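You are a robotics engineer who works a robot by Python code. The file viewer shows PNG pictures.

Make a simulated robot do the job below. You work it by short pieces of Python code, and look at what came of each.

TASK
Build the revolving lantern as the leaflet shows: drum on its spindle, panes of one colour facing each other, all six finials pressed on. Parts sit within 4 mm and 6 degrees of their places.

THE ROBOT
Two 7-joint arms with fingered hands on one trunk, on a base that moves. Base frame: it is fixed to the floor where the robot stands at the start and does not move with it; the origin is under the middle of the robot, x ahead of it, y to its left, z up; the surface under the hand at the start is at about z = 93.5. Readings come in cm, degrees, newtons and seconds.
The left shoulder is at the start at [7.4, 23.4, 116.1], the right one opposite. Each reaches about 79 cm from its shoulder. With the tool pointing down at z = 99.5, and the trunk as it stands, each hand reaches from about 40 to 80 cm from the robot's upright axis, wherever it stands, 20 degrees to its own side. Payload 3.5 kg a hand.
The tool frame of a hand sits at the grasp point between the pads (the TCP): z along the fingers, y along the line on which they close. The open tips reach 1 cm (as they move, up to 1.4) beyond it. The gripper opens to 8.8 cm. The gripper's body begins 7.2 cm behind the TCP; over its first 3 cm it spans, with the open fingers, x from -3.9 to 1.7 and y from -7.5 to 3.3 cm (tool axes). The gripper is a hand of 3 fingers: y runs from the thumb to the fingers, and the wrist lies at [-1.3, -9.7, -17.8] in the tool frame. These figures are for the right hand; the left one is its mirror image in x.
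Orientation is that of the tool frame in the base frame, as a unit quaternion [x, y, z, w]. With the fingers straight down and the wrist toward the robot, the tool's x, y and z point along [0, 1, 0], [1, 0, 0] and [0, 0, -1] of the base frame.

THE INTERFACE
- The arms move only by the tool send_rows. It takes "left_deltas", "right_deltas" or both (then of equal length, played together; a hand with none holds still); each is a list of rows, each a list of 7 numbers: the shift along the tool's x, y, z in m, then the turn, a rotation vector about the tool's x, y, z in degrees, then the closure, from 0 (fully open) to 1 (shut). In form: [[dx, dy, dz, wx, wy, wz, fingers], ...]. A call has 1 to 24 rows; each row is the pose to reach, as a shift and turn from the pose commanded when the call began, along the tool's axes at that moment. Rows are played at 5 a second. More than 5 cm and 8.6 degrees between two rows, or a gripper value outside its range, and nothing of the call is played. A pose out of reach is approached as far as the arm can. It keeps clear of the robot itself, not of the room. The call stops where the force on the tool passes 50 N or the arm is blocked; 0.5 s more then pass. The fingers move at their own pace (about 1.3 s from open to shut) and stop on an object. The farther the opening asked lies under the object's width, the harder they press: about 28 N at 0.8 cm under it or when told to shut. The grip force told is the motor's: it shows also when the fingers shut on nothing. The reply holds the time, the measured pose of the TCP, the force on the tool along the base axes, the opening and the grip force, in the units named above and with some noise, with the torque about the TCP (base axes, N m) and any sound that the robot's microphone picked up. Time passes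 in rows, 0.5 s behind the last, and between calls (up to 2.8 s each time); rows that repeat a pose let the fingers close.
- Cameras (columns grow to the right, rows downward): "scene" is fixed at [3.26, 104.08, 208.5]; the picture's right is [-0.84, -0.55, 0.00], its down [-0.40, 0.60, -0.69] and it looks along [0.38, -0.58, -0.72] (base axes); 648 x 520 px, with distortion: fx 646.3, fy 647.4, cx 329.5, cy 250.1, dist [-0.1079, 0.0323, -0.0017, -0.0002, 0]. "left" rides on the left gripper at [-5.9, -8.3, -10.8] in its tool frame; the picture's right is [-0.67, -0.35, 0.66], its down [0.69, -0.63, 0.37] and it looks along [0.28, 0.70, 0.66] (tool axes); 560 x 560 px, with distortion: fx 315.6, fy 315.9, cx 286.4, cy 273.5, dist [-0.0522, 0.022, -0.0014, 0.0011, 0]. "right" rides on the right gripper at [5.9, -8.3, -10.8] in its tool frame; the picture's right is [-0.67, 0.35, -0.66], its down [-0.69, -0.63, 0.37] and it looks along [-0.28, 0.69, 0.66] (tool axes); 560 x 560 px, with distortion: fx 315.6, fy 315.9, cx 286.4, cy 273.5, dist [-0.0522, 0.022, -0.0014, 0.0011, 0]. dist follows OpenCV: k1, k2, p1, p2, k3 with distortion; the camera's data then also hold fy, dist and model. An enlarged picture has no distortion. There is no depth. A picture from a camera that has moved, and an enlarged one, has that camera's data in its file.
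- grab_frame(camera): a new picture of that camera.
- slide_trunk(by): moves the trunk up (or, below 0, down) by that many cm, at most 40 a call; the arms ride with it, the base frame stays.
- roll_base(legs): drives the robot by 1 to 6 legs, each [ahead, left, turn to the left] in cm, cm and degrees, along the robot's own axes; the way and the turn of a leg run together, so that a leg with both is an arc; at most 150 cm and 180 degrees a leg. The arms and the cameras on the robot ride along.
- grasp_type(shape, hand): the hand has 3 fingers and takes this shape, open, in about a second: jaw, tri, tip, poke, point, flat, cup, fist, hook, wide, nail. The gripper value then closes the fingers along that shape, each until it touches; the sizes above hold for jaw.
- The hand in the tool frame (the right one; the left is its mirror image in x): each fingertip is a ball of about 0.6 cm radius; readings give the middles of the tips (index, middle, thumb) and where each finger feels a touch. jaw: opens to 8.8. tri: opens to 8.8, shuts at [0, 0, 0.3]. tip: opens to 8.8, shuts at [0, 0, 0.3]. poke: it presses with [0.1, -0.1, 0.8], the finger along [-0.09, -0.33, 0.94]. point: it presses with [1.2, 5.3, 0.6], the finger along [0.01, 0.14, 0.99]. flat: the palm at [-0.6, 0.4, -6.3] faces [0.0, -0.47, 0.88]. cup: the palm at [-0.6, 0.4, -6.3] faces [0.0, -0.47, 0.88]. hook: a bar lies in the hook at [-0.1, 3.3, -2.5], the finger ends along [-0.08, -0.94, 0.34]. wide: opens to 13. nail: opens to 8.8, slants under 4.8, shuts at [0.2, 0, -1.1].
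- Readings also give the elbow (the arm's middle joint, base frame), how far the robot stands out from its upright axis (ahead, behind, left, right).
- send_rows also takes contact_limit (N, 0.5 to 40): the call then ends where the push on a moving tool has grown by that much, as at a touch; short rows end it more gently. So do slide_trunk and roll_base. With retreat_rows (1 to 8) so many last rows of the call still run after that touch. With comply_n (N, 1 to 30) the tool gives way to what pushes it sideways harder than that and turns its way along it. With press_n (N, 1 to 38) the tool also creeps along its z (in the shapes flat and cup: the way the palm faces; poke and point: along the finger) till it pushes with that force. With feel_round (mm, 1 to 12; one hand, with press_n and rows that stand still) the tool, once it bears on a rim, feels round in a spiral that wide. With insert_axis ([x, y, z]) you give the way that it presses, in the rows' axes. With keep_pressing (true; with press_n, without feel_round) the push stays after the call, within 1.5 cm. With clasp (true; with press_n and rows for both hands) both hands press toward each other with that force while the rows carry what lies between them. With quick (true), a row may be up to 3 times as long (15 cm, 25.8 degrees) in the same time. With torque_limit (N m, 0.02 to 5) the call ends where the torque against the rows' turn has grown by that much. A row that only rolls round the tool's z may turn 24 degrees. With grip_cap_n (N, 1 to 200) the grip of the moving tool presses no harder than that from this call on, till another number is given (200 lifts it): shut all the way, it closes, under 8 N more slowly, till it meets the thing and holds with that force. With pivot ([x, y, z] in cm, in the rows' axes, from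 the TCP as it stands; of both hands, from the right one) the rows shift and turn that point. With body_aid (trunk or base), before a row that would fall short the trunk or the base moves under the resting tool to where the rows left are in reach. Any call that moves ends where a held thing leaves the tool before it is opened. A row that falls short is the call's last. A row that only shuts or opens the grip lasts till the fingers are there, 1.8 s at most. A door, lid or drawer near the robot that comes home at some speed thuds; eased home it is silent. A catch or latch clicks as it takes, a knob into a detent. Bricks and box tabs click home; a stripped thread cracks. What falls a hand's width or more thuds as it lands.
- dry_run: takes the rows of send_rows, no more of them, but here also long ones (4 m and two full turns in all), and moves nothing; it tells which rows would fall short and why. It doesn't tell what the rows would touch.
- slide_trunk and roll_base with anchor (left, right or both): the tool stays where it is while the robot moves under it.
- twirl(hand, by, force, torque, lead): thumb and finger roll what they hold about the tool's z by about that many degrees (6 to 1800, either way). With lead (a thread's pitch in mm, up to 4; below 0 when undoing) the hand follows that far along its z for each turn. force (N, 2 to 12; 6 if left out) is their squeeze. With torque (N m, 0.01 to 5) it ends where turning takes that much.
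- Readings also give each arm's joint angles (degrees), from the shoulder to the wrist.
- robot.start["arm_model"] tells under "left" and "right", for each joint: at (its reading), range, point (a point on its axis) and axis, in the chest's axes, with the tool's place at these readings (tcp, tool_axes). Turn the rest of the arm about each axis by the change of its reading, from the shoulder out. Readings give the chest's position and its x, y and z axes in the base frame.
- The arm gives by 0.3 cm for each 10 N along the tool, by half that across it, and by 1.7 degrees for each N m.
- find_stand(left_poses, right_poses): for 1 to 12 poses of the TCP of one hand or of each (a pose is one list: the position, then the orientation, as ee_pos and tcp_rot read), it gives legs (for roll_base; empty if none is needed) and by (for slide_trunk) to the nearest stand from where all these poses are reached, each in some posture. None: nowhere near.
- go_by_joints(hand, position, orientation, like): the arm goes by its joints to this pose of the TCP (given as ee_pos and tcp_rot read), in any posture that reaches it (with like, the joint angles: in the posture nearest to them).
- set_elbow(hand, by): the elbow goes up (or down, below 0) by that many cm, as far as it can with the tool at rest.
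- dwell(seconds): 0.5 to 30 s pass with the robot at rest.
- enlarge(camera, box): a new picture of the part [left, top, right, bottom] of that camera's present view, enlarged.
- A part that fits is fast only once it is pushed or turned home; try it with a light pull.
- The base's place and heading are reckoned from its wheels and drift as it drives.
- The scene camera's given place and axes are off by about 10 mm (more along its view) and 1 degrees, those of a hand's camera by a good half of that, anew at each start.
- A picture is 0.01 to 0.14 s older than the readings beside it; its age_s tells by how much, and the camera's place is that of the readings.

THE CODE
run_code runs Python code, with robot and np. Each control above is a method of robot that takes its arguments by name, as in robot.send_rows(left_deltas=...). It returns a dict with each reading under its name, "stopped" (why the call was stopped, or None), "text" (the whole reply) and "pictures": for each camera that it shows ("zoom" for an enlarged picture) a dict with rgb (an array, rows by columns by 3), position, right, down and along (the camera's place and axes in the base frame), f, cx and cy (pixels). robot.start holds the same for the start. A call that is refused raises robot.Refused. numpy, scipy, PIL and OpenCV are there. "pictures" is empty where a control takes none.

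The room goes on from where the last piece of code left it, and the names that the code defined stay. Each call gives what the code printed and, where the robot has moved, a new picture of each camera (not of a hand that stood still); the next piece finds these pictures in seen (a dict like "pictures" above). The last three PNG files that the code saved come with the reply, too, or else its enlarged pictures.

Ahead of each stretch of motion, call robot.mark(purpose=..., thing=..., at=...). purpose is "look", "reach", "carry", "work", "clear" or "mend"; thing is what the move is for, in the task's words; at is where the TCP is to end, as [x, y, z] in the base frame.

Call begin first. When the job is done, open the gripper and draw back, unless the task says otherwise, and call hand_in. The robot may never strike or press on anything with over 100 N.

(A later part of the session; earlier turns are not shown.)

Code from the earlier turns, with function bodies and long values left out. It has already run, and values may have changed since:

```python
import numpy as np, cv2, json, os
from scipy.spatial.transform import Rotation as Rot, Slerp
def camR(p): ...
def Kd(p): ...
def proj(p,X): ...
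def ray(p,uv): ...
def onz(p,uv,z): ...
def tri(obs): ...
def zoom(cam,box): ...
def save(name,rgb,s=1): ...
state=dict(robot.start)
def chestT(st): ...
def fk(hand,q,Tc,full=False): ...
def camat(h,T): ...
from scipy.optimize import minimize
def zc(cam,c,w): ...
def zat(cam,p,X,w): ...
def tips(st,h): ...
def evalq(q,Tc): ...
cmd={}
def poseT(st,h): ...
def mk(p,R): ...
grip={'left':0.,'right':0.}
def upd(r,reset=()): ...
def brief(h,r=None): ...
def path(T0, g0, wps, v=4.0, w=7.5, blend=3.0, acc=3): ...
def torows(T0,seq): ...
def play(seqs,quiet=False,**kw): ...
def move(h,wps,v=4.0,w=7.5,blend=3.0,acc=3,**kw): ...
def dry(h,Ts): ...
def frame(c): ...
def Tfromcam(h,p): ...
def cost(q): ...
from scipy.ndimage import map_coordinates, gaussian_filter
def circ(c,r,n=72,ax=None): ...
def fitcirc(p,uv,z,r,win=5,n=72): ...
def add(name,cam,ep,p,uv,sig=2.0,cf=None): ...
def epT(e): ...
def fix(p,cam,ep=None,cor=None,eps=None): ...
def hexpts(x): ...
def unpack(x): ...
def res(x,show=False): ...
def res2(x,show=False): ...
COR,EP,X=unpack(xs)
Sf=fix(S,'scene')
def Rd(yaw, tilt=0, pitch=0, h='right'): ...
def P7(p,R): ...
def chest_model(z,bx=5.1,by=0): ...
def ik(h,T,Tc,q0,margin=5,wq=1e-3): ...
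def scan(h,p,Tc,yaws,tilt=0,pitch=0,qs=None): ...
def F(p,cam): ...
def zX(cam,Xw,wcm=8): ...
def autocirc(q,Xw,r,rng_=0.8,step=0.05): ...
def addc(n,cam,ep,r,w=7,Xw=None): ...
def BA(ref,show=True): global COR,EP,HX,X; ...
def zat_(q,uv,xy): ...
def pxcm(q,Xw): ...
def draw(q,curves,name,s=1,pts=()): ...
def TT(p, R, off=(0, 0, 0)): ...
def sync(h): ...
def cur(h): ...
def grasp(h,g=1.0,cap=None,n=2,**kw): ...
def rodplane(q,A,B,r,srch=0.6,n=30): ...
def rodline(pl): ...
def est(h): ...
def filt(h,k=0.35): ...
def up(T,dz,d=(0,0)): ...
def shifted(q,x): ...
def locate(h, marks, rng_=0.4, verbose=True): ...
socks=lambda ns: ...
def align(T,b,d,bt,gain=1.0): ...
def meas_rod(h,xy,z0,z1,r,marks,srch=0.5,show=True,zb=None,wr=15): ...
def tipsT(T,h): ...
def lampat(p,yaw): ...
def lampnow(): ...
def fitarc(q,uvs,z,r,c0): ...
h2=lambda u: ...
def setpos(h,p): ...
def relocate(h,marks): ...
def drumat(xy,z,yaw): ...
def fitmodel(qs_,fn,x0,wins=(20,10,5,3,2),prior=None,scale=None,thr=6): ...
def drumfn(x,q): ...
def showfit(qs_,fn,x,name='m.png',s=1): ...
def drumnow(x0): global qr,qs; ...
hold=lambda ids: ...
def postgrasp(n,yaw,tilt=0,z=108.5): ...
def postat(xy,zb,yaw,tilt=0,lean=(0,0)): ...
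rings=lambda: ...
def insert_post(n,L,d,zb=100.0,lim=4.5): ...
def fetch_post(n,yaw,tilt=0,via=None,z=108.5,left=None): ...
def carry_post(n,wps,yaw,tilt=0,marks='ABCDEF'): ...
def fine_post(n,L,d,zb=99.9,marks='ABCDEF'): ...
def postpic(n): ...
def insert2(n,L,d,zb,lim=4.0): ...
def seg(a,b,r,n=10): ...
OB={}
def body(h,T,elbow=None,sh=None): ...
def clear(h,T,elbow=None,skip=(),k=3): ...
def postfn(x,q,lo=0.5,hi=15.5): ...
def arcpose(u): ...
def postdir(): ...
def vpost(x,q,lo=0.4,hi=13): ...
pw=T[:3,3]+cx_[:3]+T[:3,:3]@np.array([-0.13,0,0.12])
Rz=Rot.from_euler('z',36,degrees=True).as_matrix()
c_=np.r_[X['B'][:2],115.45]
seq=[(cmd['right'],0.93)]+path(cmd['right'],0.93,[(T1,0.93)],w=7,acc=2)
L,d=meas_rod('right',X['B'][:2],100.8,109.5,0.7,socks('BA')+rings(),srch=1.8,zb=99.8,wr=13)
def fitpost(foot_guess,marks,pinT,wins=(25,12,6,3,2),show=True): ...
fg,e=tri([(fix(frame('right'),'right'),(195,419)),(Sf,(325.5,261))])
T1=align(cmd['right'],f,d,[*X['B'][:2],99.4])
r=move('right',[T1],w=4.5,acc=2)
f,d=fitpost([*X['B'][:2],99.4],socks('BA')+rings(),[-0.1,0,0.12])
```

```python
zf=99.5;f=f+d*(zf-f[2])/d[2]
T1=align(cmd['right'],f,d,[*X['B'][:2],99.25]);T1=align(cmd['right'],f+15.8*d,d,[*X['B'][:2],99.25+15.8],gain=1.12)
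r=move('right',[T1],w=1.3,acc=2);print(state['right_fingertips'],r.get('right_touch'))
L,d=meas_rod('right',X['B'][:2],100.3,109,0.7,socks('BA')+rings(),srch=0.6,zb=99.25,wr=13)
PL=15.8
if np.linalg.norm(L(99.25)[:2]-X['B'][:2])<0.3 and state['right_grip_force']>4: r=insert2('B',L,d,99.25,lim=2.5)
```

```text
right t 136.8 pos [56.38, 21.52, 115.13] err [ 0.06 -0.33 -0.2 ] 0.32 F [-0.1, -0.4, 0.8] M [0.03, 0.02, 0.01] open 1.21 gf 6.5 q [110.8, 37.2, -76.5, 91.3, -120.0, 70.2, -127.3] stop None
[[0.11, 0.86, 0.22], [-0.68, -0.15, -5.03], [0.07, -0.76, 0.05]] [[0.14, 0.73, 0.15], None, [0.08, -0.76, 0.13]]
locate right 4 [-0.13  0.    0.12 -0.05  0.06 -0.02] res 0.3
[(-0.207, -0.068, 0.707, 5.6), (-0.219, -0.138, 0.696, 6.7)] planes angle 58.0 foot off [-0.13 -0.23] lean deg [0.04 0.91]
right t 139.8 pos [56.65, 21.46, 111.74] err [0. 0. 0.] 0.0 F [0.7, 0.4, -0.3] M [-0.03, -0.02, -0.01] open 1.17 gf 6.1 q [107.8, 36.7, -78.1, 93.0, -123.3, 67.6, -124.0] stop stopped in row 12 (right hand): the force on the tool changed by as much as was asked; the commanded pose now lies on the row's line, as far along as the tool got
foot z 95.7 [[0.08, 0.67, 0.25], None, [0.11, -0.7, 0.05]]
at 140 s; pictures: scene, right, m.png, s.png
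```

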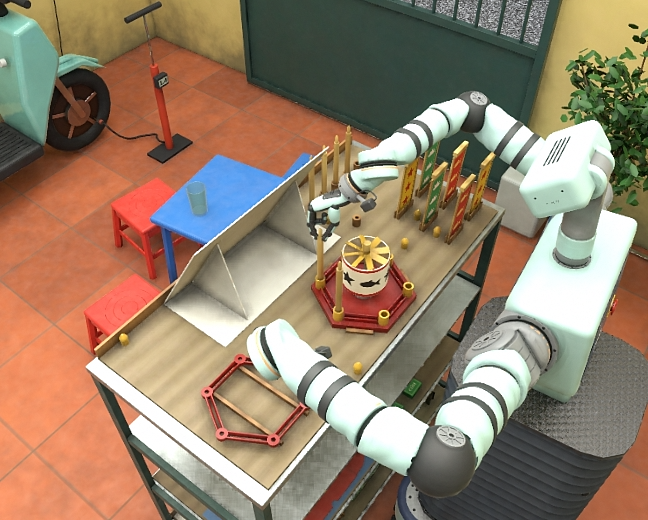

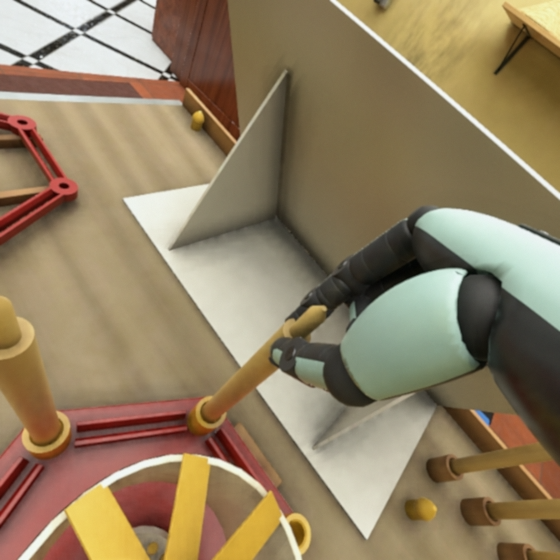

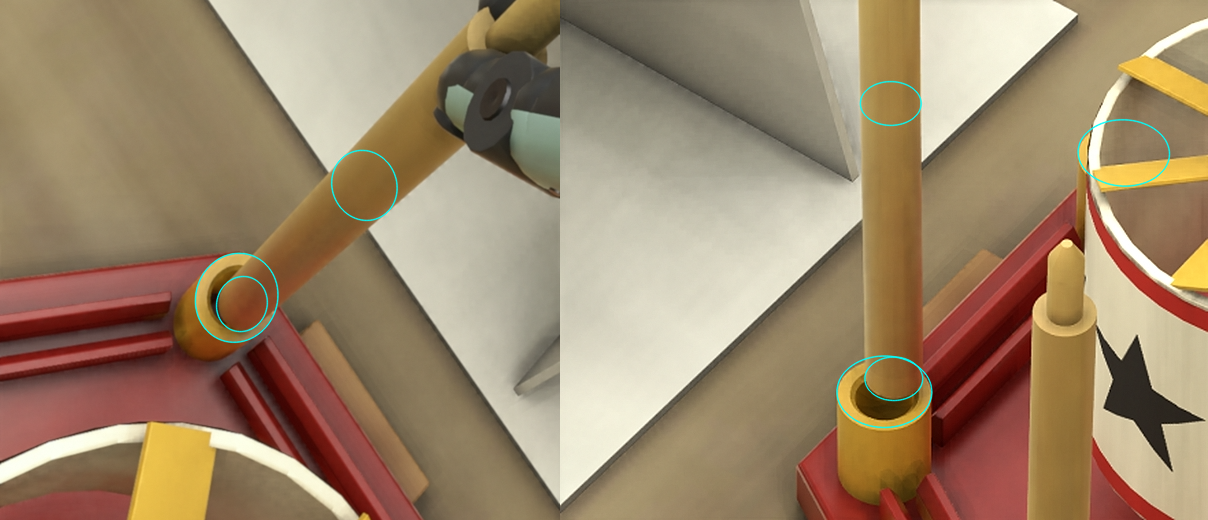

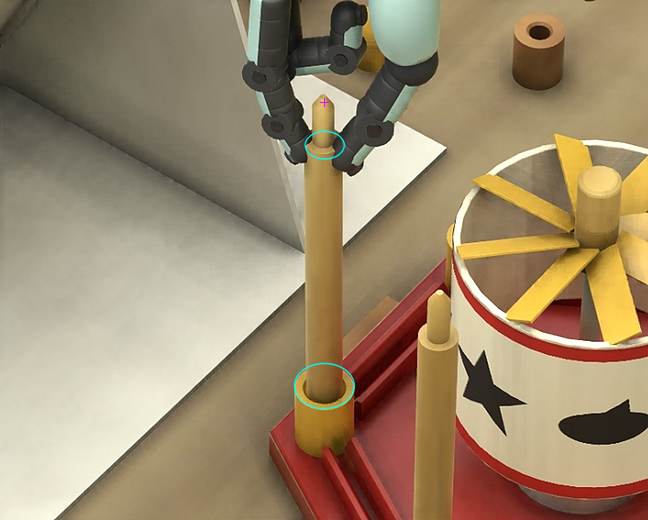

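```python
pinT=np.array([-0.13,0.0,0.15]);postT=pinT;PL=14.5
def postgrasp(n,yaw,tilt=15,z=109.0): return TT([*X[n][:2],z],Rd(yaw,tilt),pinT)
def fetch_post(n,yaw,tilt=15,via=None):
    filt('right',0.5);T0=cmd['right'].copy();Tg=postgrasp(n,yaw,tilt)
    via=via or [mk([57,-5,119.5],Rd(5,tilt))]
    sq=path(T0,0.66,[(up(T0,8.0),0.66)]+[(a,0.66) for a in via]+[(up(Tg,9),0.66),(up(Tg,5.5),0.66)],v=4.0,blend=4)
    t=dry('right',[a for a,b in sq][-23:]+[Tg]);cl=min(clear('right',a,skip=(n,),k=1)[0] for a in [a for a,b in sq]+[Tg,up(Tg,4)]);print(cl)
    if 'every row' not in t or cl[0]<1: print(t);return False
    robot.mark(purpose='clear',thing='post',at=up(T0,8)[:3,3].tolist())
    play({'right':[(T0,0.66)]},quiet=True)
    robot.mark(purpose='reach',thing='post',at=Tg[:3,3].tolist())
    play({'right':sq})
    k=int(n[1]);relocate('right',hold(range(1,7))+[(np.r_[X['p%d'%j][:2],110.5],.7) for j in range(max(k-1,1),k+1)]+[(X['sh'],1.1)])
    move('right',[(Tg,0.7)],v=2.0,acc=2,quiet=True)
    r=grasp('right',0.93,cap=7,n=1);tc=r.get('right_touch');OB.pop(n,None)
    return bool(tc and tc[0] is not None and tc[2] is not None and abs(tc[0][0]+tc[2][0]-0.06)/2<0.22)
def relocate(h,marks,kr=0.3):
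    cx_=locate(h,marks);T=cur(h);p=T[:3,3]+cx_[:3];print('  actual-cmd',p-cmd[h][:3,3],np.degrees(Rot.from_matrix(T[:3,:3]@cmd[h][:3,:3].T).as_rotvec()))
    R=Slerp([0,1],Rot.from_matrix([cmd[h][:3,:3],Rot.from_rotvec(np.radians(cx_[3:])).as_matrix()@T[:3,:3]]))(kr).as_matrix()
    cmd[h]=mk(p,R);return cx_
OB['postB']=np.array(seg([*X['B'][:2],97],[*X['B'][:2],113.7],.7,16))
cmd['right']=mk(cmd['right'][:3,3],cur('right')[:3,:3])
ok=fetch_post('p4',-5);print(ok)
q=fix(zX('scene',[52,24,107],24),'scene');draw(q,[circ([*X[n][:2],112.05],.7) for n in 'BC'],'s.png',1.5,[[*X[n][:2],114.2] for n in 'BC'])
save('a.png',zX('right',X['p4']-[0,0,6],15)['rgb'])
```

```text
(3.9, 'thumbbase', 'postB')
right t 145.5 pos [71.35, -15.38, 114.83] err [-0.16 -0.05  0.15] 0.44 F [-0.6, -0.8, 0.6] M [0.01, 0.02, 0.01] open 2.92 gf 0.1 q [98.8, 65.8, -77.6, 69.2, -104.6, 68.5, -161.9] stop None
locate right 8 [ 0.12  0.28  0.02  0.02  0.26 -0.07] res 0.7
  actual-cmd [-0.15  0.23  0.11] [ 0.06 -0.36  0.27]
right t 148.3 pos [71.58, -15.62, 109.38] err [ 0.07 -0.29  0.2 ] 0.47 F [-0.2, 0.4, 0.2] M [-0.01, -0.02, 0.0] open 1.28 gf 7.2 q [92.6, 65.7, -77.6, 72.0, -105.8, 61.6, -157.6] stop None
[[0.14, 0.91, 0.26], [-0.64, -0.26, -4.25], [0.01, -1.3, 0.21]] ['right_touch: [[0.19, 0.62, 0.3], -, [0.1, -0.85, 0.19]]']
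True
at 148 s; pictures: scene, right, s.png, a.png
```

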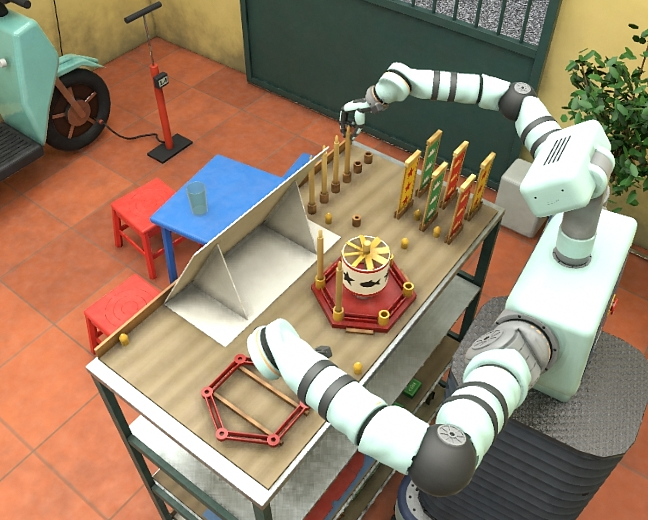

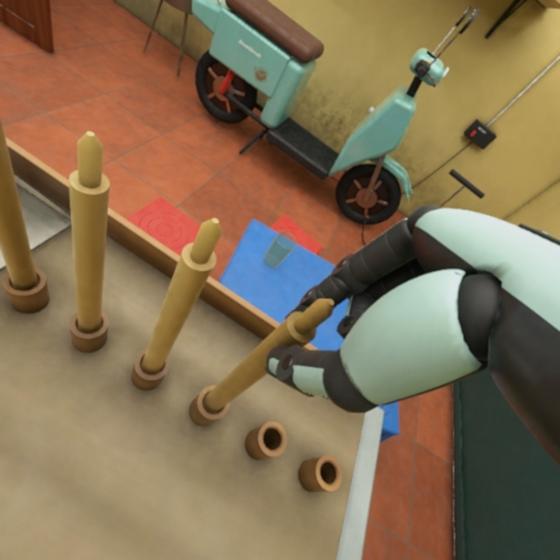

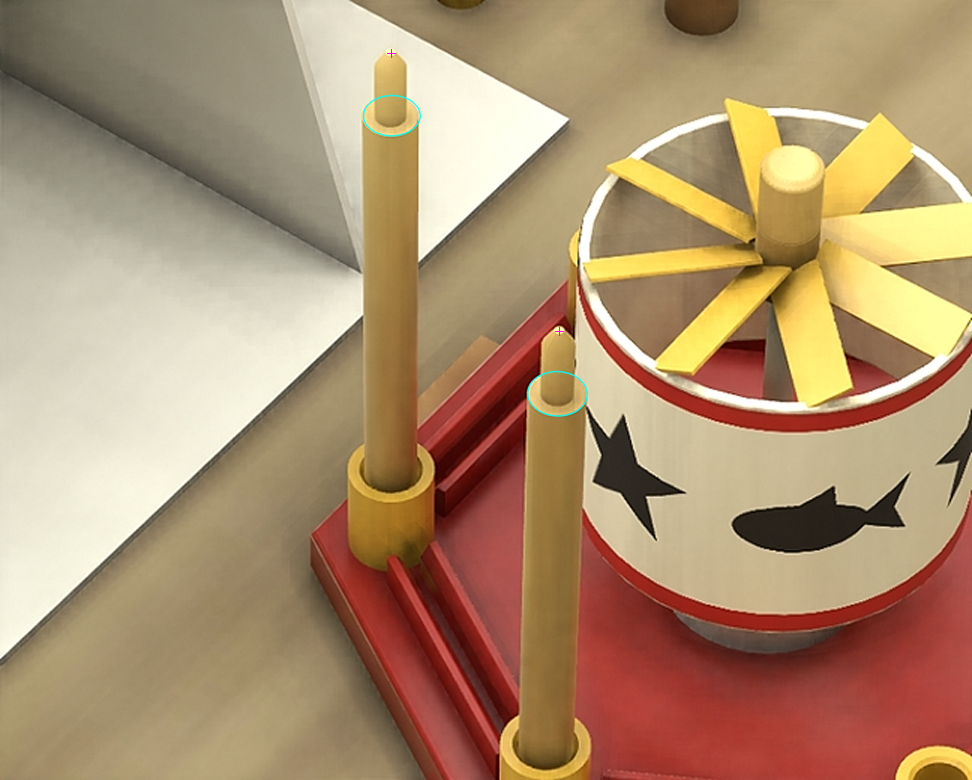

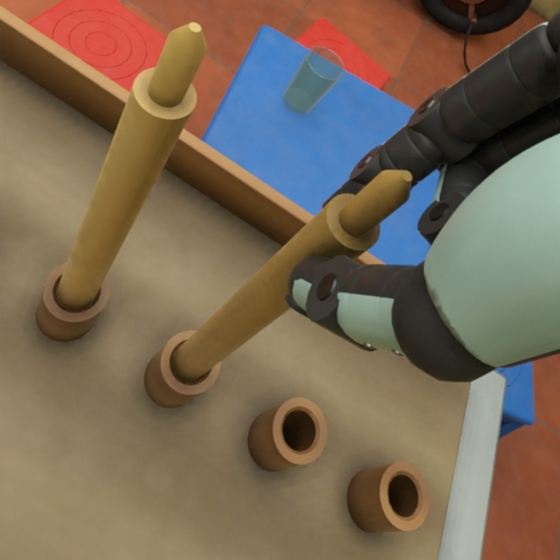

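```python
def carry_post(n,wps,yaw,tilt=15,marks='ABCDEF'):
    wps=[up(cmd['right'],4.5)]+wps+[postat(X[n][:2],101.2,yaw,tilt),postat(X[n][:2],99.7,yaw,tilt)]
    sq=path(cmd['right'],grip['right'],[(a,grip['right']) for a in wps],v=3.8,blend=3.5);sq.append(sq[-1]);t=dry('right',[a for a,b in sq][-23:]+[postat(X[n][:2],96,yaw,tilt)])
    print(min(clear('right',a,k=1)[0] for a in [a for a,b in sq]+[postat(X[n][:2],96,yaw,tilt)]))
    if 'every row' not in t: print(t);return None,None
    robot.mark(purpose='carry',thing='post',at=postat(X[n][:2],96.1,yaw,tilt)[:3,3].tolist())
    r=play({'right':sq});print(state['right_fingertips'],r.get('right_touch'))
    return meas_rod('right',X[n][:2],100.7,109,0.7,socks(marks)+rings(),srch=1.8,zb=99.8,wr=14)
L,d=carry_post('D',[postat([61,-7],102,0,15),postat([47,5],102,8,15),postat([36.8,12],101.8,13,15)],15)
```

```text
(6.1, 'thumbbase', 'p3')
right t 152.5 pos [39.24, 22.68, 114.37] err [ 0.1  -0.18 -0.01] 0.19 F [0.5, -0.6, -0.6] M [0.04, -0.03, -0.01] open 1.09 gf 6.5 q [120.5, 36.1, -74.8, 120.5, -128.6, 86.9, -97.2] stop None
[[0.14, 0.91, 0.26], [-0.79, -0.23, -4.95], [0.02, -1.18, 0.22]] [[0.06, 0.61, 0.36], None, [0.09, -0.84, 0.22]]
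locate right 9 [-0.15 -0.02  0.17 -0.04 -0.02  0.06] res 0.5
[(0.456, 1.802, 0.696, 5.3), (-0.931, -0.439, 0.703, 5.9)] planes angle 85.0 foot off [-1.04 -0.13] lean deg [-0.6   8.54]
at 153 s; pictures: scene, right, m.png
```

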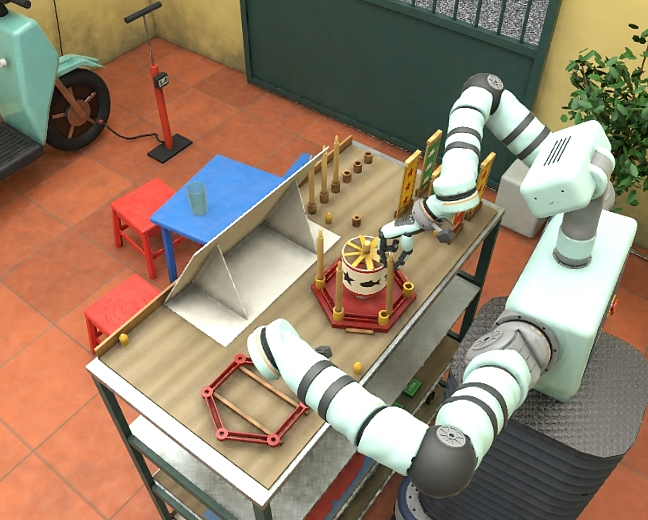

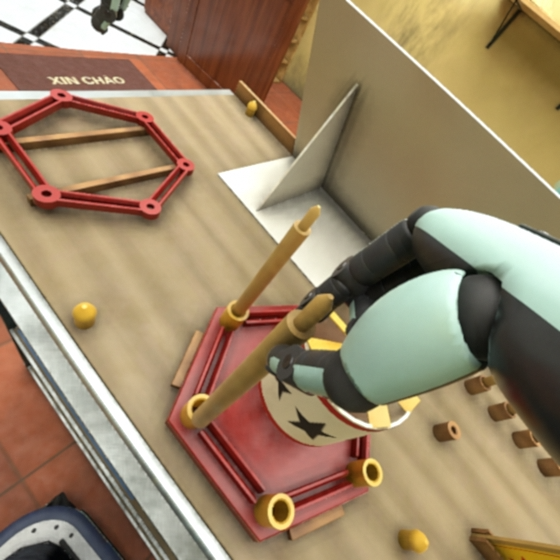

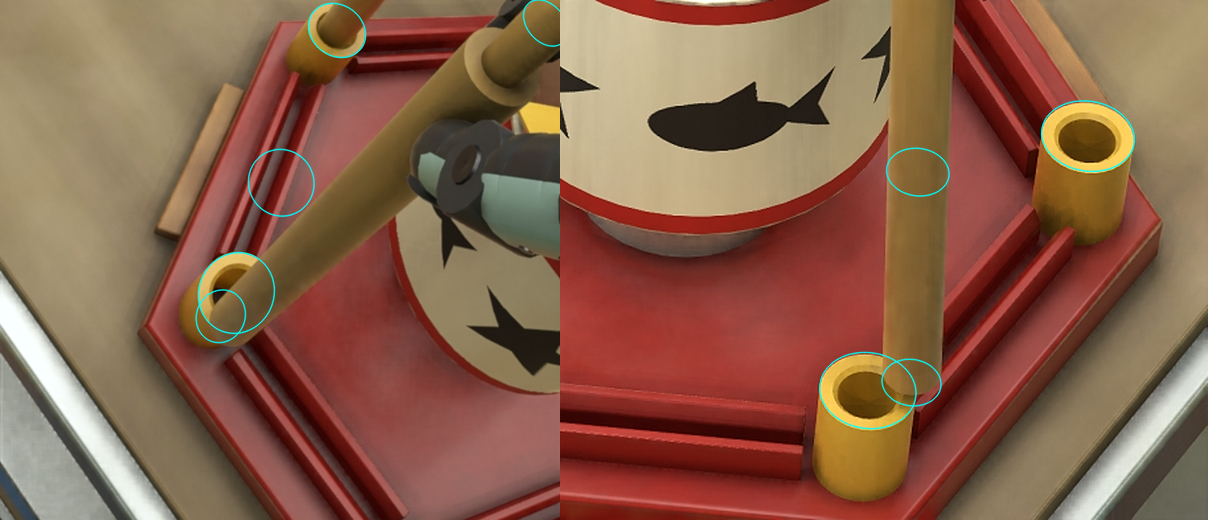

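```python
def rodplane2(q,A,B,r,sa,sb,t0,t1,n=30):
    im=gaussian_filter(q['rgb'].astype(float),(1,1,0))
    A=np.array(A,float);B=np.array(B,float);t=np.linspace(t0,t1,n);Pt=A+t[:,None]*(B-A)
    ax=(B-A)/np.linalg.norm(B-A); nn=np.cross(ax,A-q['position']);nn/=np.linalg.norm(nn)
    s=np.arange(-sa-r-.2,sa+r+.2,0.005)
    uv=proj(q,(Pt[:,None]+s[None,:,None]*nn).reshape(-1,3)).reshape(n,len(s),2)
    val=np.stack([map_coordinates(im[...,k],[uv[...,1],uv[...,0]],order=1,mode='nearest') for k in range(3)],-1)
    pxs=np.linalg.norm(uv[n//2,1]-uv[n//2,0]);k=max(int(round(1.0/pxs)),1)
    g=np.zeros((n,len(s)));g[:,k:-k]=np.linalg.norm(val[:,2*k:]-val[:,:-2*k],axis=-1);g=np.sqrt(np.minimum(g,40))
    def sc(a,b,rr):
        c=a[...,None]+(b-a)[...,None]*t;ii=np.broadcast_to(np.arange(n),c.shape)
        return np.sqrt(map_coordinates(g,[ii,(c-rr-s[0])/0.005],order=1,mode='nearest').mean(-1)*map_coordinates(g,[ii,(c+rr-s[0])/0.005],order=1,mode='nearest').mean(-1))
    a,b=np.meshgrid(np.arange(-sa,sa,0.015),np.arange(-sb,sb,0.02));best=None
    for rr in r*np.array([.96,1,1.04]):
        v=sc(a,b,rr);i=v.argmax()
        if best is None or v.ravel()[i]>best[0]: best=(v.ravel()[i],a.ravel()[i],b.ravel()[i],rr)
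    g[:,k:-k]=np.sqrt(np.linalg.norm(val[:,2*k:]-val[:,:-2*k],axis=-1))
    o=minimize(lambda x:-sc(np.array([x[0]]),np.array([x[1]]),x[2])[0],best[1:],method='Nelder-Mead',options=dict(initial_simplex=np.array(best[1:])+np.r_[np.zeros((1,3)),np.eye(3)*.01],xatol=1e-3))
    a,b,rr=o.x;N=np.cross(A+a*nn-q['position'],B+b*nn-q['position']);N/=np.linalg.norm(N)
    return N,N@q['position'],tuple(round(float(v),2) for v in (a,b,rr,-o.fun))
def meas_post(n,marks='ABCDEF',srch=1.8):
    xy=X[n][:2];cx_=locate('right',socks(marks)+rings());T=cur('right');pw=T[:3,3]+cx_[:3]+T[:3,:3]@pinT;zb=pw[2]-PL
    c=[*xy,zb+4];qr=shifted(fix(zX('right',c,14),'right'),cx_);qs=fix(zX('scene',c,16),'scene')
    pl=[rodplane2(q,[*xy,zb],pw,0.7,srch,0.4,0.07,t1) for q,t1 in ((qr,0.68),(qs,0.72))];L=rodline(pl);d=L(110)-L(100);d/=np.linalg.norm(d)
    print([p[2] for p in pl],'zb',round(zb,2),'foot off',L(zb)[:2]-xy,'lean',d[:2]*57.3,'pinch miss',(L(pw[2])-pw)[:2])
    ims=[draw(q,[circ(L(zb),.7),circ(L(zb+8),.7),circ(X[n],1.15)],None) for q in (qr,qs)];save('m.png',np.hstack([ims[0][20:540],ims[1]]))
    return L,d,zb,min(p[2][3] for p in pl)>4 and np.linalg.norm((L(pw[2])-pw)[:2])<0.45
L,d,zb,ok=meas_post('D')
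def finish_post(n,L,d,zb,marks='ABCDEF'):
    for k in range(3):
        e=np.linalg.norm(L(zb)[:2]-X[n][:2])
        if e<0.28 and np.linalg.norm(d[:2])*57.3<1.5: return insert2(n,L,d,zb,lim=2.5)
        if k==2: break
        T1=align(cmd['right'],L(zb),d,[*X[n][:2],99.3]);move('right',[T1],v=0.5,w=1.5,acc=2,quiet=True)
        L,d,zb,ok=meas_post(n,marks,0.9)
        if not ok or state['right_grip_force']<4: break
    print('not inserted')
if ok: r=finish_post('D',L,d,zb)
```

```text
locate right 9 [-0.15 -0.02  0.17 -0.04 -0.02  0.06] res 0.5
[(-0.52, 0.11, 0.75, 4.24), (-1.0, 0.03, 0.71, 5.7)] zb 99.74 foot off [-0.87 -0.47] lean [2.84 1.89] pinch miss [-0.02  0.12]
locate right 9 [-0.21 -0.01  0.01 -0.08 -0.    0.08] res 0.6
[(0.1, 0.1, 0.71, 5.11), (-0.03, 0.01, 0.7, 5.83)] zb 99.26 foot off [-0.08  0.11] lean [ 0.21 -0.12] pinch miss [-0.03  0.1 ]
right t 156.8 pos [39.47, 22.61, 110.82] err [0. 0. 0.] 0.0 F [-0.3, 0.4, -0.7] M [-0.02, 0.01, 0.02] open 1.24 gf 6.8 q [117.7, 35.0, -79.1, 125.2, -138.7, 85.4, -89.5] stop stopped in row 12 (right hand): the force on the tool changed by as much as was asked; the commanded pose now lies on the row's line, as far along as the tool got
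foot z 96.06 [[0.2, 0.5, 0.37], None, [0.16, -0.79, 0.2]]
at 157 s; pictures: scene, right, m.png, s.png
```

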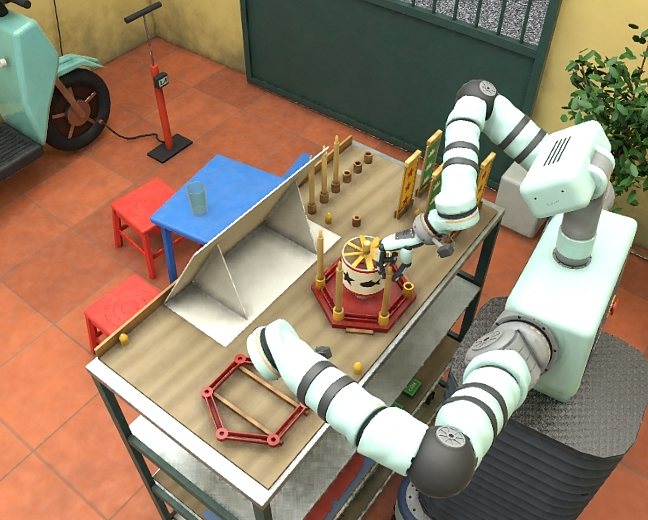

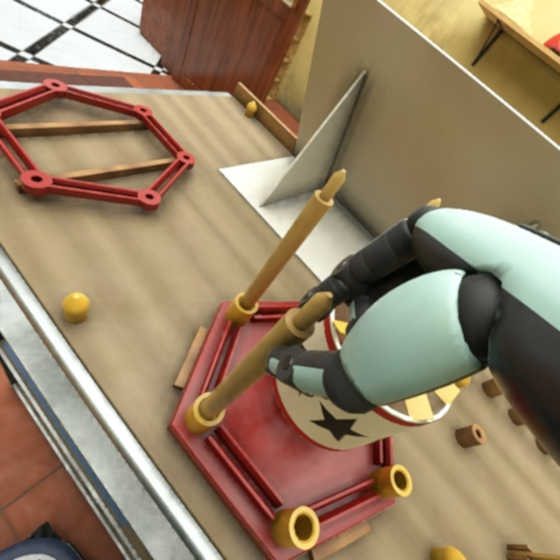

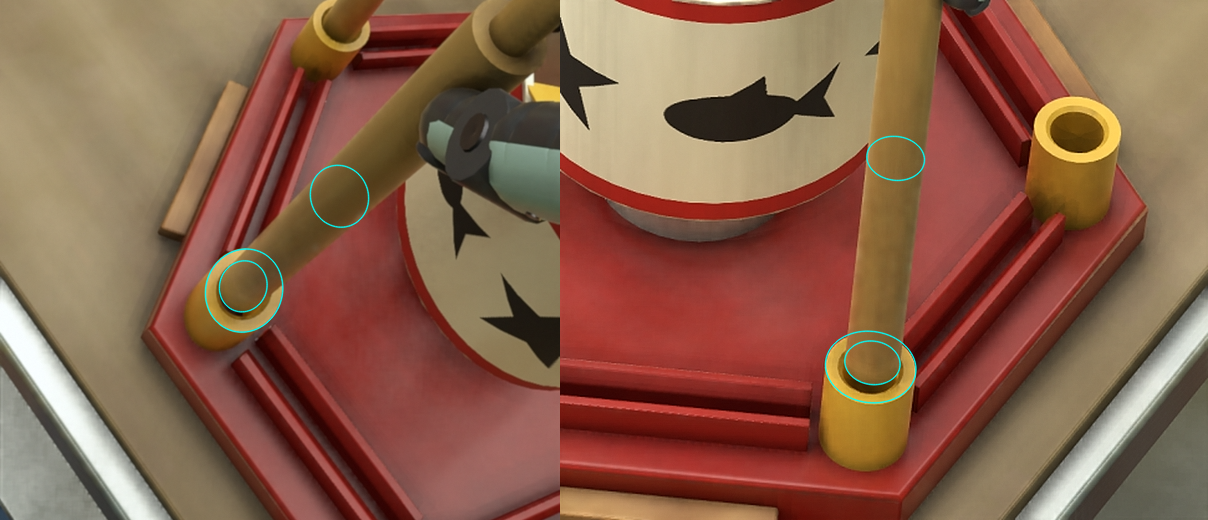

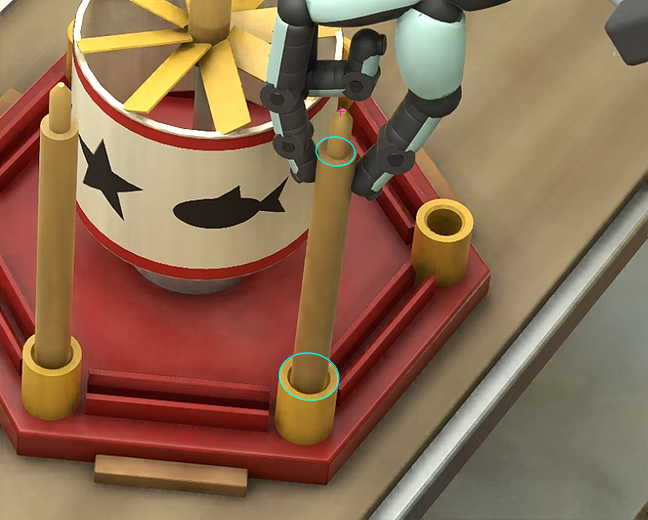

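```python
def addpost(n): OB['post'+n]=np.array(seg([*X[n][:2],97],[*X[n][:2],113.7],.7,16))
addpost('D')
def postat(xy,zb,yaw,tilt=15,ff=3.3):
    R=Rot.from_rotvec(np.radians(ff)*np.array([np.sin(np.radians(yaw)),-np.cos(np.radians(yaw)),0])).as_matrix()@Rd(yaw,tilt);return TT([*xy,zb+PL],R,pinT)
def carry_post(n,wps,yaw,tilt=15,marks='ABCDEF'):
    wps=[up(cmd['right'],4.5)]+wps+[postat(X[n][:2],101.0,yaw,tilt),postat(X[n][:2],99.5,yaw,tilt)]
    sq=path(cmd['right'],grip['right'],[(a,grip['right']) for a in wps],v=3.8,blend=3.5);sq.append(sq[-1]);t=dry('right',[a for a,b in sq][-23:]+[postat(X[n][:2],96,yaw,tilt)])
    cl=min(clear('right',a,k=1)[0] for a in [a for a,b in sq]+[postat(X[n][:2],96,yaw,tilt)]);print(cl)
    if 'every row' not in t or cl[0]<1: print(t);return None,None,None,False
    robot.mark(purpose='carry',thing='post',at=postat(X[n][:2],96.1,yaw,tilt)[:3,3].tolist())
    r=play({'right':sq});print(state['right_fingertips'],r.get('right_touch'))
    return meas_post(n,marks,1.5)
if fetch_post('p3',-2,via=[mk([55,-1,119.5],Rd(5,15))]):
    L,d,zb,ok=carry_post('E',[postat([61,-4],102,2),postat([47,5],102,8)],10)
    if ok: r=finish_post('E',L,d,zb)
```

```text
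(3.2, 'knuckle', 'postD')
right t 162.3 pos [71.59, -10.45, 114.45] err [-0.3  -0.3  -0.23] 0.53 F [-0.4, 0.8, -0.2] M [0.0, 0.02, -0.01] open 3.19 gf 0.1 q [99.8, 60.9, -77.7, 69.1, -106.0, 68.7, -159.0] stop None
locate right 8 [-0.01  0.21  0.06 -0.    0.32 -0.04] res 2.1
  actual-cmd [-0.24 -0.03 -0.28] [ 0.29  0.06 -0.33]
right t 165.0 pos [71.72, -10.24, 109.38] err [-0.17 -0.09  0.2 ] 0.53 F [0.2, -0.4, -0.3] M [-0.02, 0.01, -0.01] open 0.96 gf 6.9 q [94.5, 60.7, -77.9, 72.1, -107.9, 62.5, -154.3] stop None
[[0.02, 0.85, 0.35], [-0.72, -0.27, -4.32], [0.07, -1.32, 0.24]] ['right_touch: [[0.01, 0.61, 0.32], -, [0.16, -0.88, 0.25]]']
(6.2, 'knuckle', 'p2')
right t 168.4 pos [38.35, 12.82, 114.25] err [-0.02 -0.08  0.07] 0.33 F [-1.3, 0.3, -0.5] M [-0.02, 0.01, -0.03] open 1.14 gf 7.3 q [117.2, 54.0, -72.6, 139.4, -132.2, 90.9, -93.1] stop None
[[0.02, 0.85, 0.35], [-0.69, -0.24, -4.86], [0.04, -1.16, 0.22]] [[0.1, 0.58, 0.3], None, [0.19, -0.82, 0.12]]
locate right 7 [-0.12 -0.06  0.13 -0.12  0.02 -0.  ] res 0.8
[(0.24, -0.02, 0.68, 5.96), (0.59, -0.04, 0.7, 5.45)] zb 99.67 foot off [0.58 0.14] lean [-3.08 -0.26] pinch miss [-0.04 -0.01]
locate right 8 [-0.17  0.05  0.09 -0.08  0.    0.04] res 18.0
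[(-0.16, 0.06, 0.73, 5.47), (-0.48, 0.01, 0.7, 5.49)] zb 99.4 foot off [-0.48 -0.09] lean [2.36 0.42] pinch miss [-0.02  0.06]
locate right 7 [-0.14  0.09  0.14 -0.01  0.04  0.04] res 0.9
[(-0.05, 0.09, 0.71, 5.78), (-0.21, 0.05, 0.69, 5.46)] zb 99.2 foot off [-0.22 -0.02] lean [0.74 0.06] pinch miss [0.02 0.09]
right t 172.7 pos [38.57, 12.83, 113.56] err [0. 0. 0.] 0.0 F [0.6, -0.3, 2.7] M [-0.01, -0.04, 0.0] open 1.08 gf 7.2 q [115.7, 54.1, -73.3, 139.1, -132.9, 89.8, -93.2] stop stopped in row 5 (right hand): the force on the tool changed by as much as was asked; the commanded pose now lies on the row's line, as far along as the tool got
foot z 99.03 [[-0.06, 0.66, 0.31], None, [0.12, -0.84, 0.19]]
at 173 s; pictures: scene, right, m.png, s.png
```

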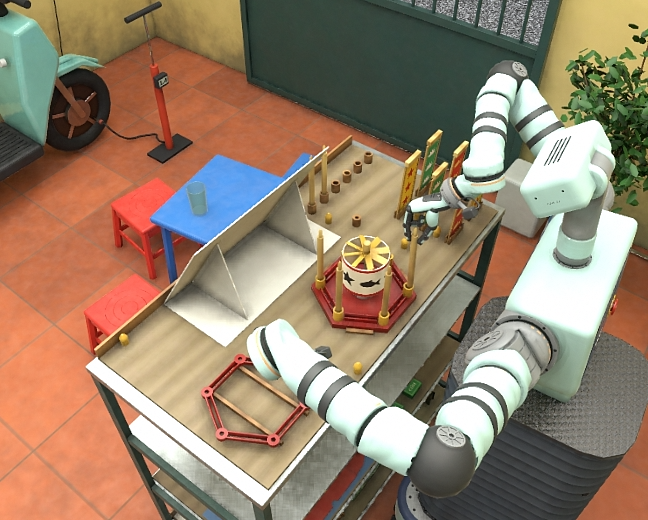

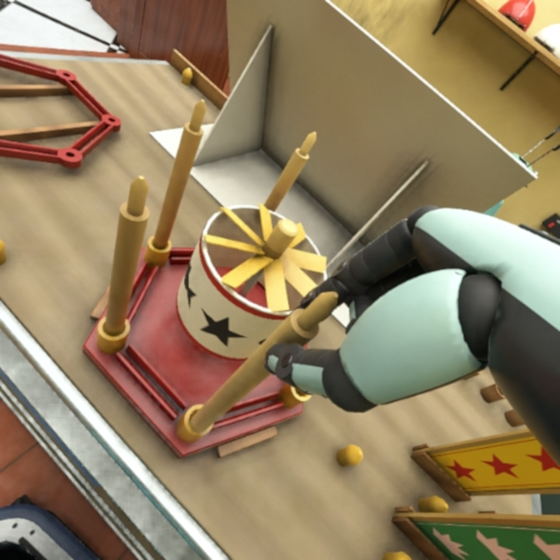

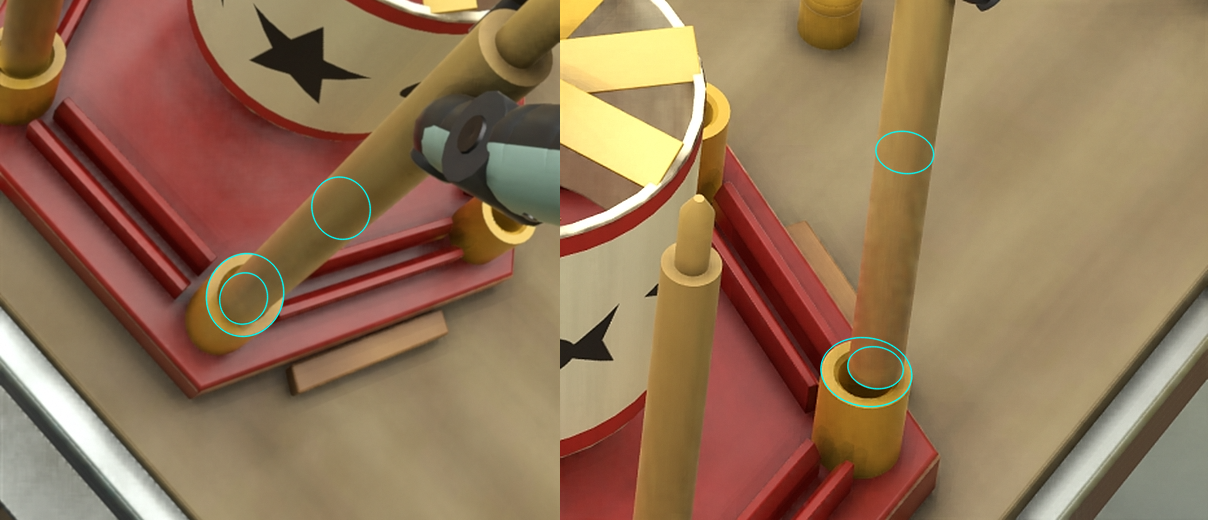

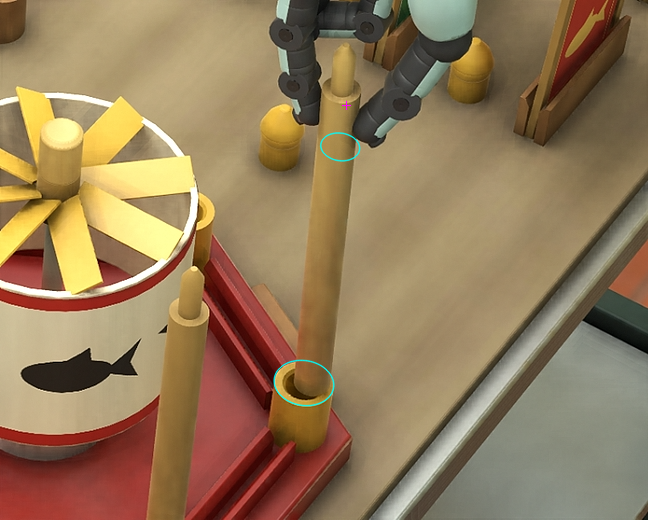

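```python
print(state['right_fingertips'])
L,d,zb,ok=meas_post('E',srch=0.9)
g=grip['right'];off=X['E'][:2]-L(98.95)[:2];T0=cmd['right']
T1=align(T0,L(98.95),d,[*X['E'][:2],99.2])
robot.mark(purpose='mend',thing='post',at=up(T1,-3.1)[:3,3].tolist())
r=play({'right':[(up(T0,0.25),g),(T1,g),(T1,g)]});print(state['right_fingertips'],r.get('right_touch'))
L,d,zb,ok=meas_post('E',srch=0.9)
if ok and np.linalg.norm(L(zb)[:2]-X['E'][:2])<0.2: r=insert2('E',L,d,zb,lim=2.5)
```

```text
[[-0.03, 1.01, 0.42], [-0.69, -0.24, -4.86], [0.04, -1.2, 0.2]]
locate right 7 [-0.1  -0.02  0.04 -0.06  0.05 -0.01] res 0.8
[(-0.15, 0.02, 0.71, 5.35), (-0.3, -0.03, 0.69, 5.59)] zb 98.93 foot off [-0.28 -0.11] lean [1.89 0.6 ] pinch miss [-0.04  0.03]
right t 173.5 pos [38.53, 12.71, 113.91] err [ 0.16 -0.08  0.09] 0.14 F [0.3, 0.3, 0.3] M [-0.04, 0.02, 0.0] open 1.04 gf 7.1 q [116.4, 54.3, -73.4, 140.5, -134.8, 90.4, -91.8] stop None
[[-0.03, 1.01, 0.42], [-0.69, -0.24, -4.86], [0.04, -1.2, 0.2]] [[-0.06, 0.6, 0.32], None, [0.1, -0.75, 0.24]]
locate right 7 [-0.02  0.02  0.09 -0.08  0.03  0.08] res 0.8
[(-0.01, -0.0, 0.69, 5.56), (0.23, -0.03, 0.69, 5.54)] zb 99.24 foot off [ 0.26 -0.05] lean [-0.98  0.07] pinch miss [-0.03  0.  ]
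at 173 s; pictures: scene, right, m.png
```

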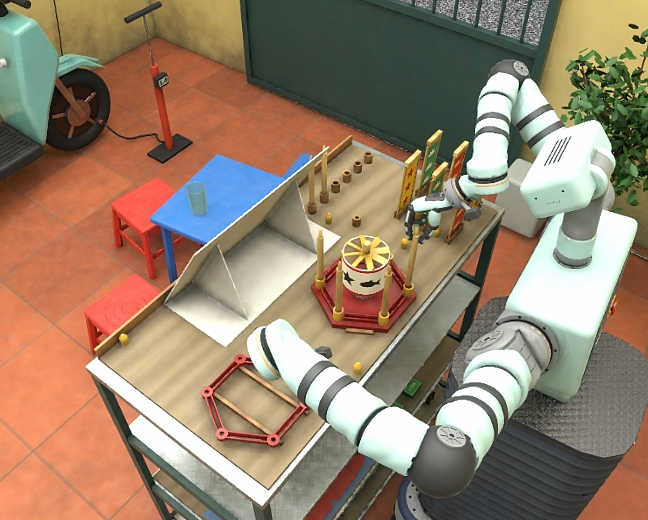

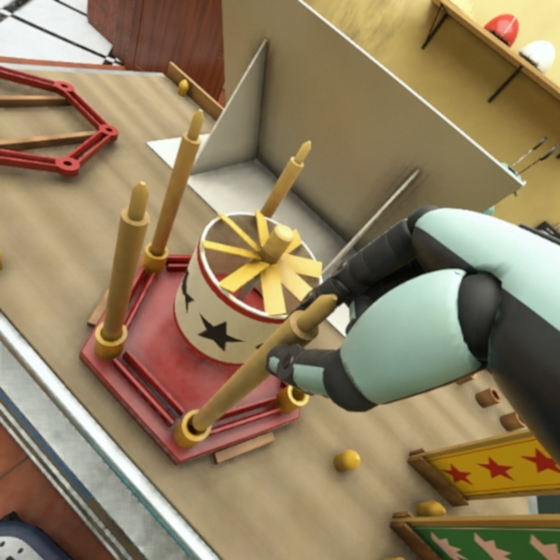

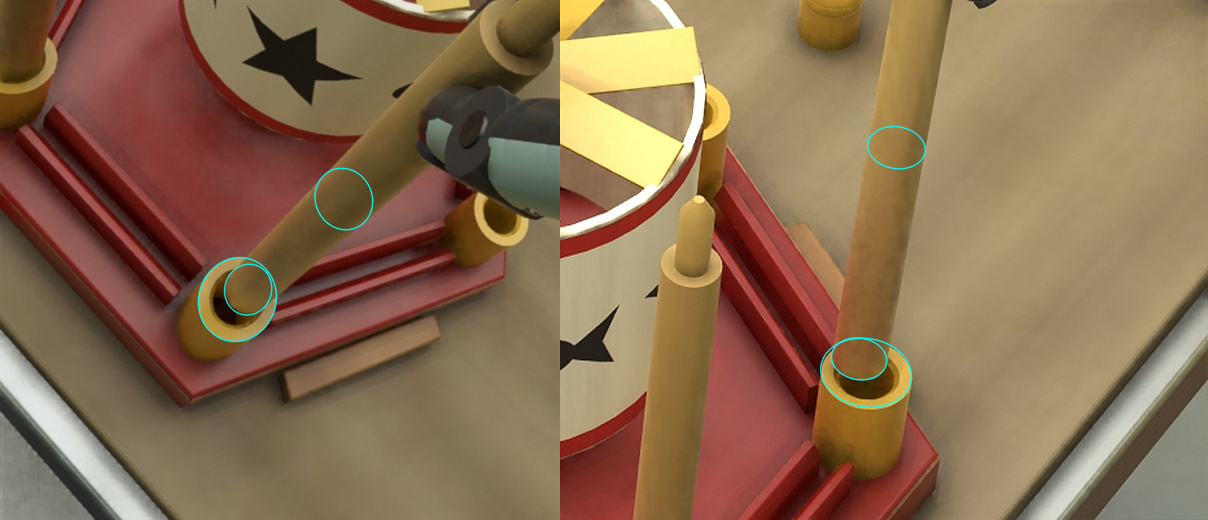

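```python
def insert3(n,L,zb,lim=2.5,k=0.5):
    g=grip['right'];T0=cmd['right'];off=X[n][:2]-L(zb)[:2];top=X[n][:2]-L(zb+PL)[:2];h0=zb-98.92;o1=top+k*(off-top)
    robot.mark(purpose='work',thing='post',at=up(T0,96.1-zb,top)[:3,3].tolist())
    zs=np.r_[np.arange(0.12,h0+0.6,0.25),np.arange(h0+0.8,h0+3.6,0.42)]
    seq=[(up(T0,-z,o1+(top-o1)*np.clip((z-h0-0.3)/0.9,0,1)),g) for z in zs]
    r=play({'right':seq},contact_limit=lim);zf=zb-(T0[2,3]-est('right')[2]);print('foot z',round(zf,2),r.get('right_touch'));postpic(n);return zf
zf=insert3('E',L,zb)
```

```text
right t 176.3 pos [38.61, 12.77, 110.76] err [0. 0. 0.] 0.0 F [-0.3, -0.6, 0.2] M [0.0, 0.0, 0.0] open 0.99 gf 6.8 q [113.7, 52.2, -77.4, 142.6, -141.8, 90.4, -87.9] stop stopped in row 11 (right hand): the force on the tool changed by as much as was asked; the commanded pose now lies on the row's line, as far along as the tool got
foot z 96.16 [[0.12, 0.61, 0.22], None, [0.05, -0.81, 0.21]]
at 176 s; pictures: scene, right, s.png
```

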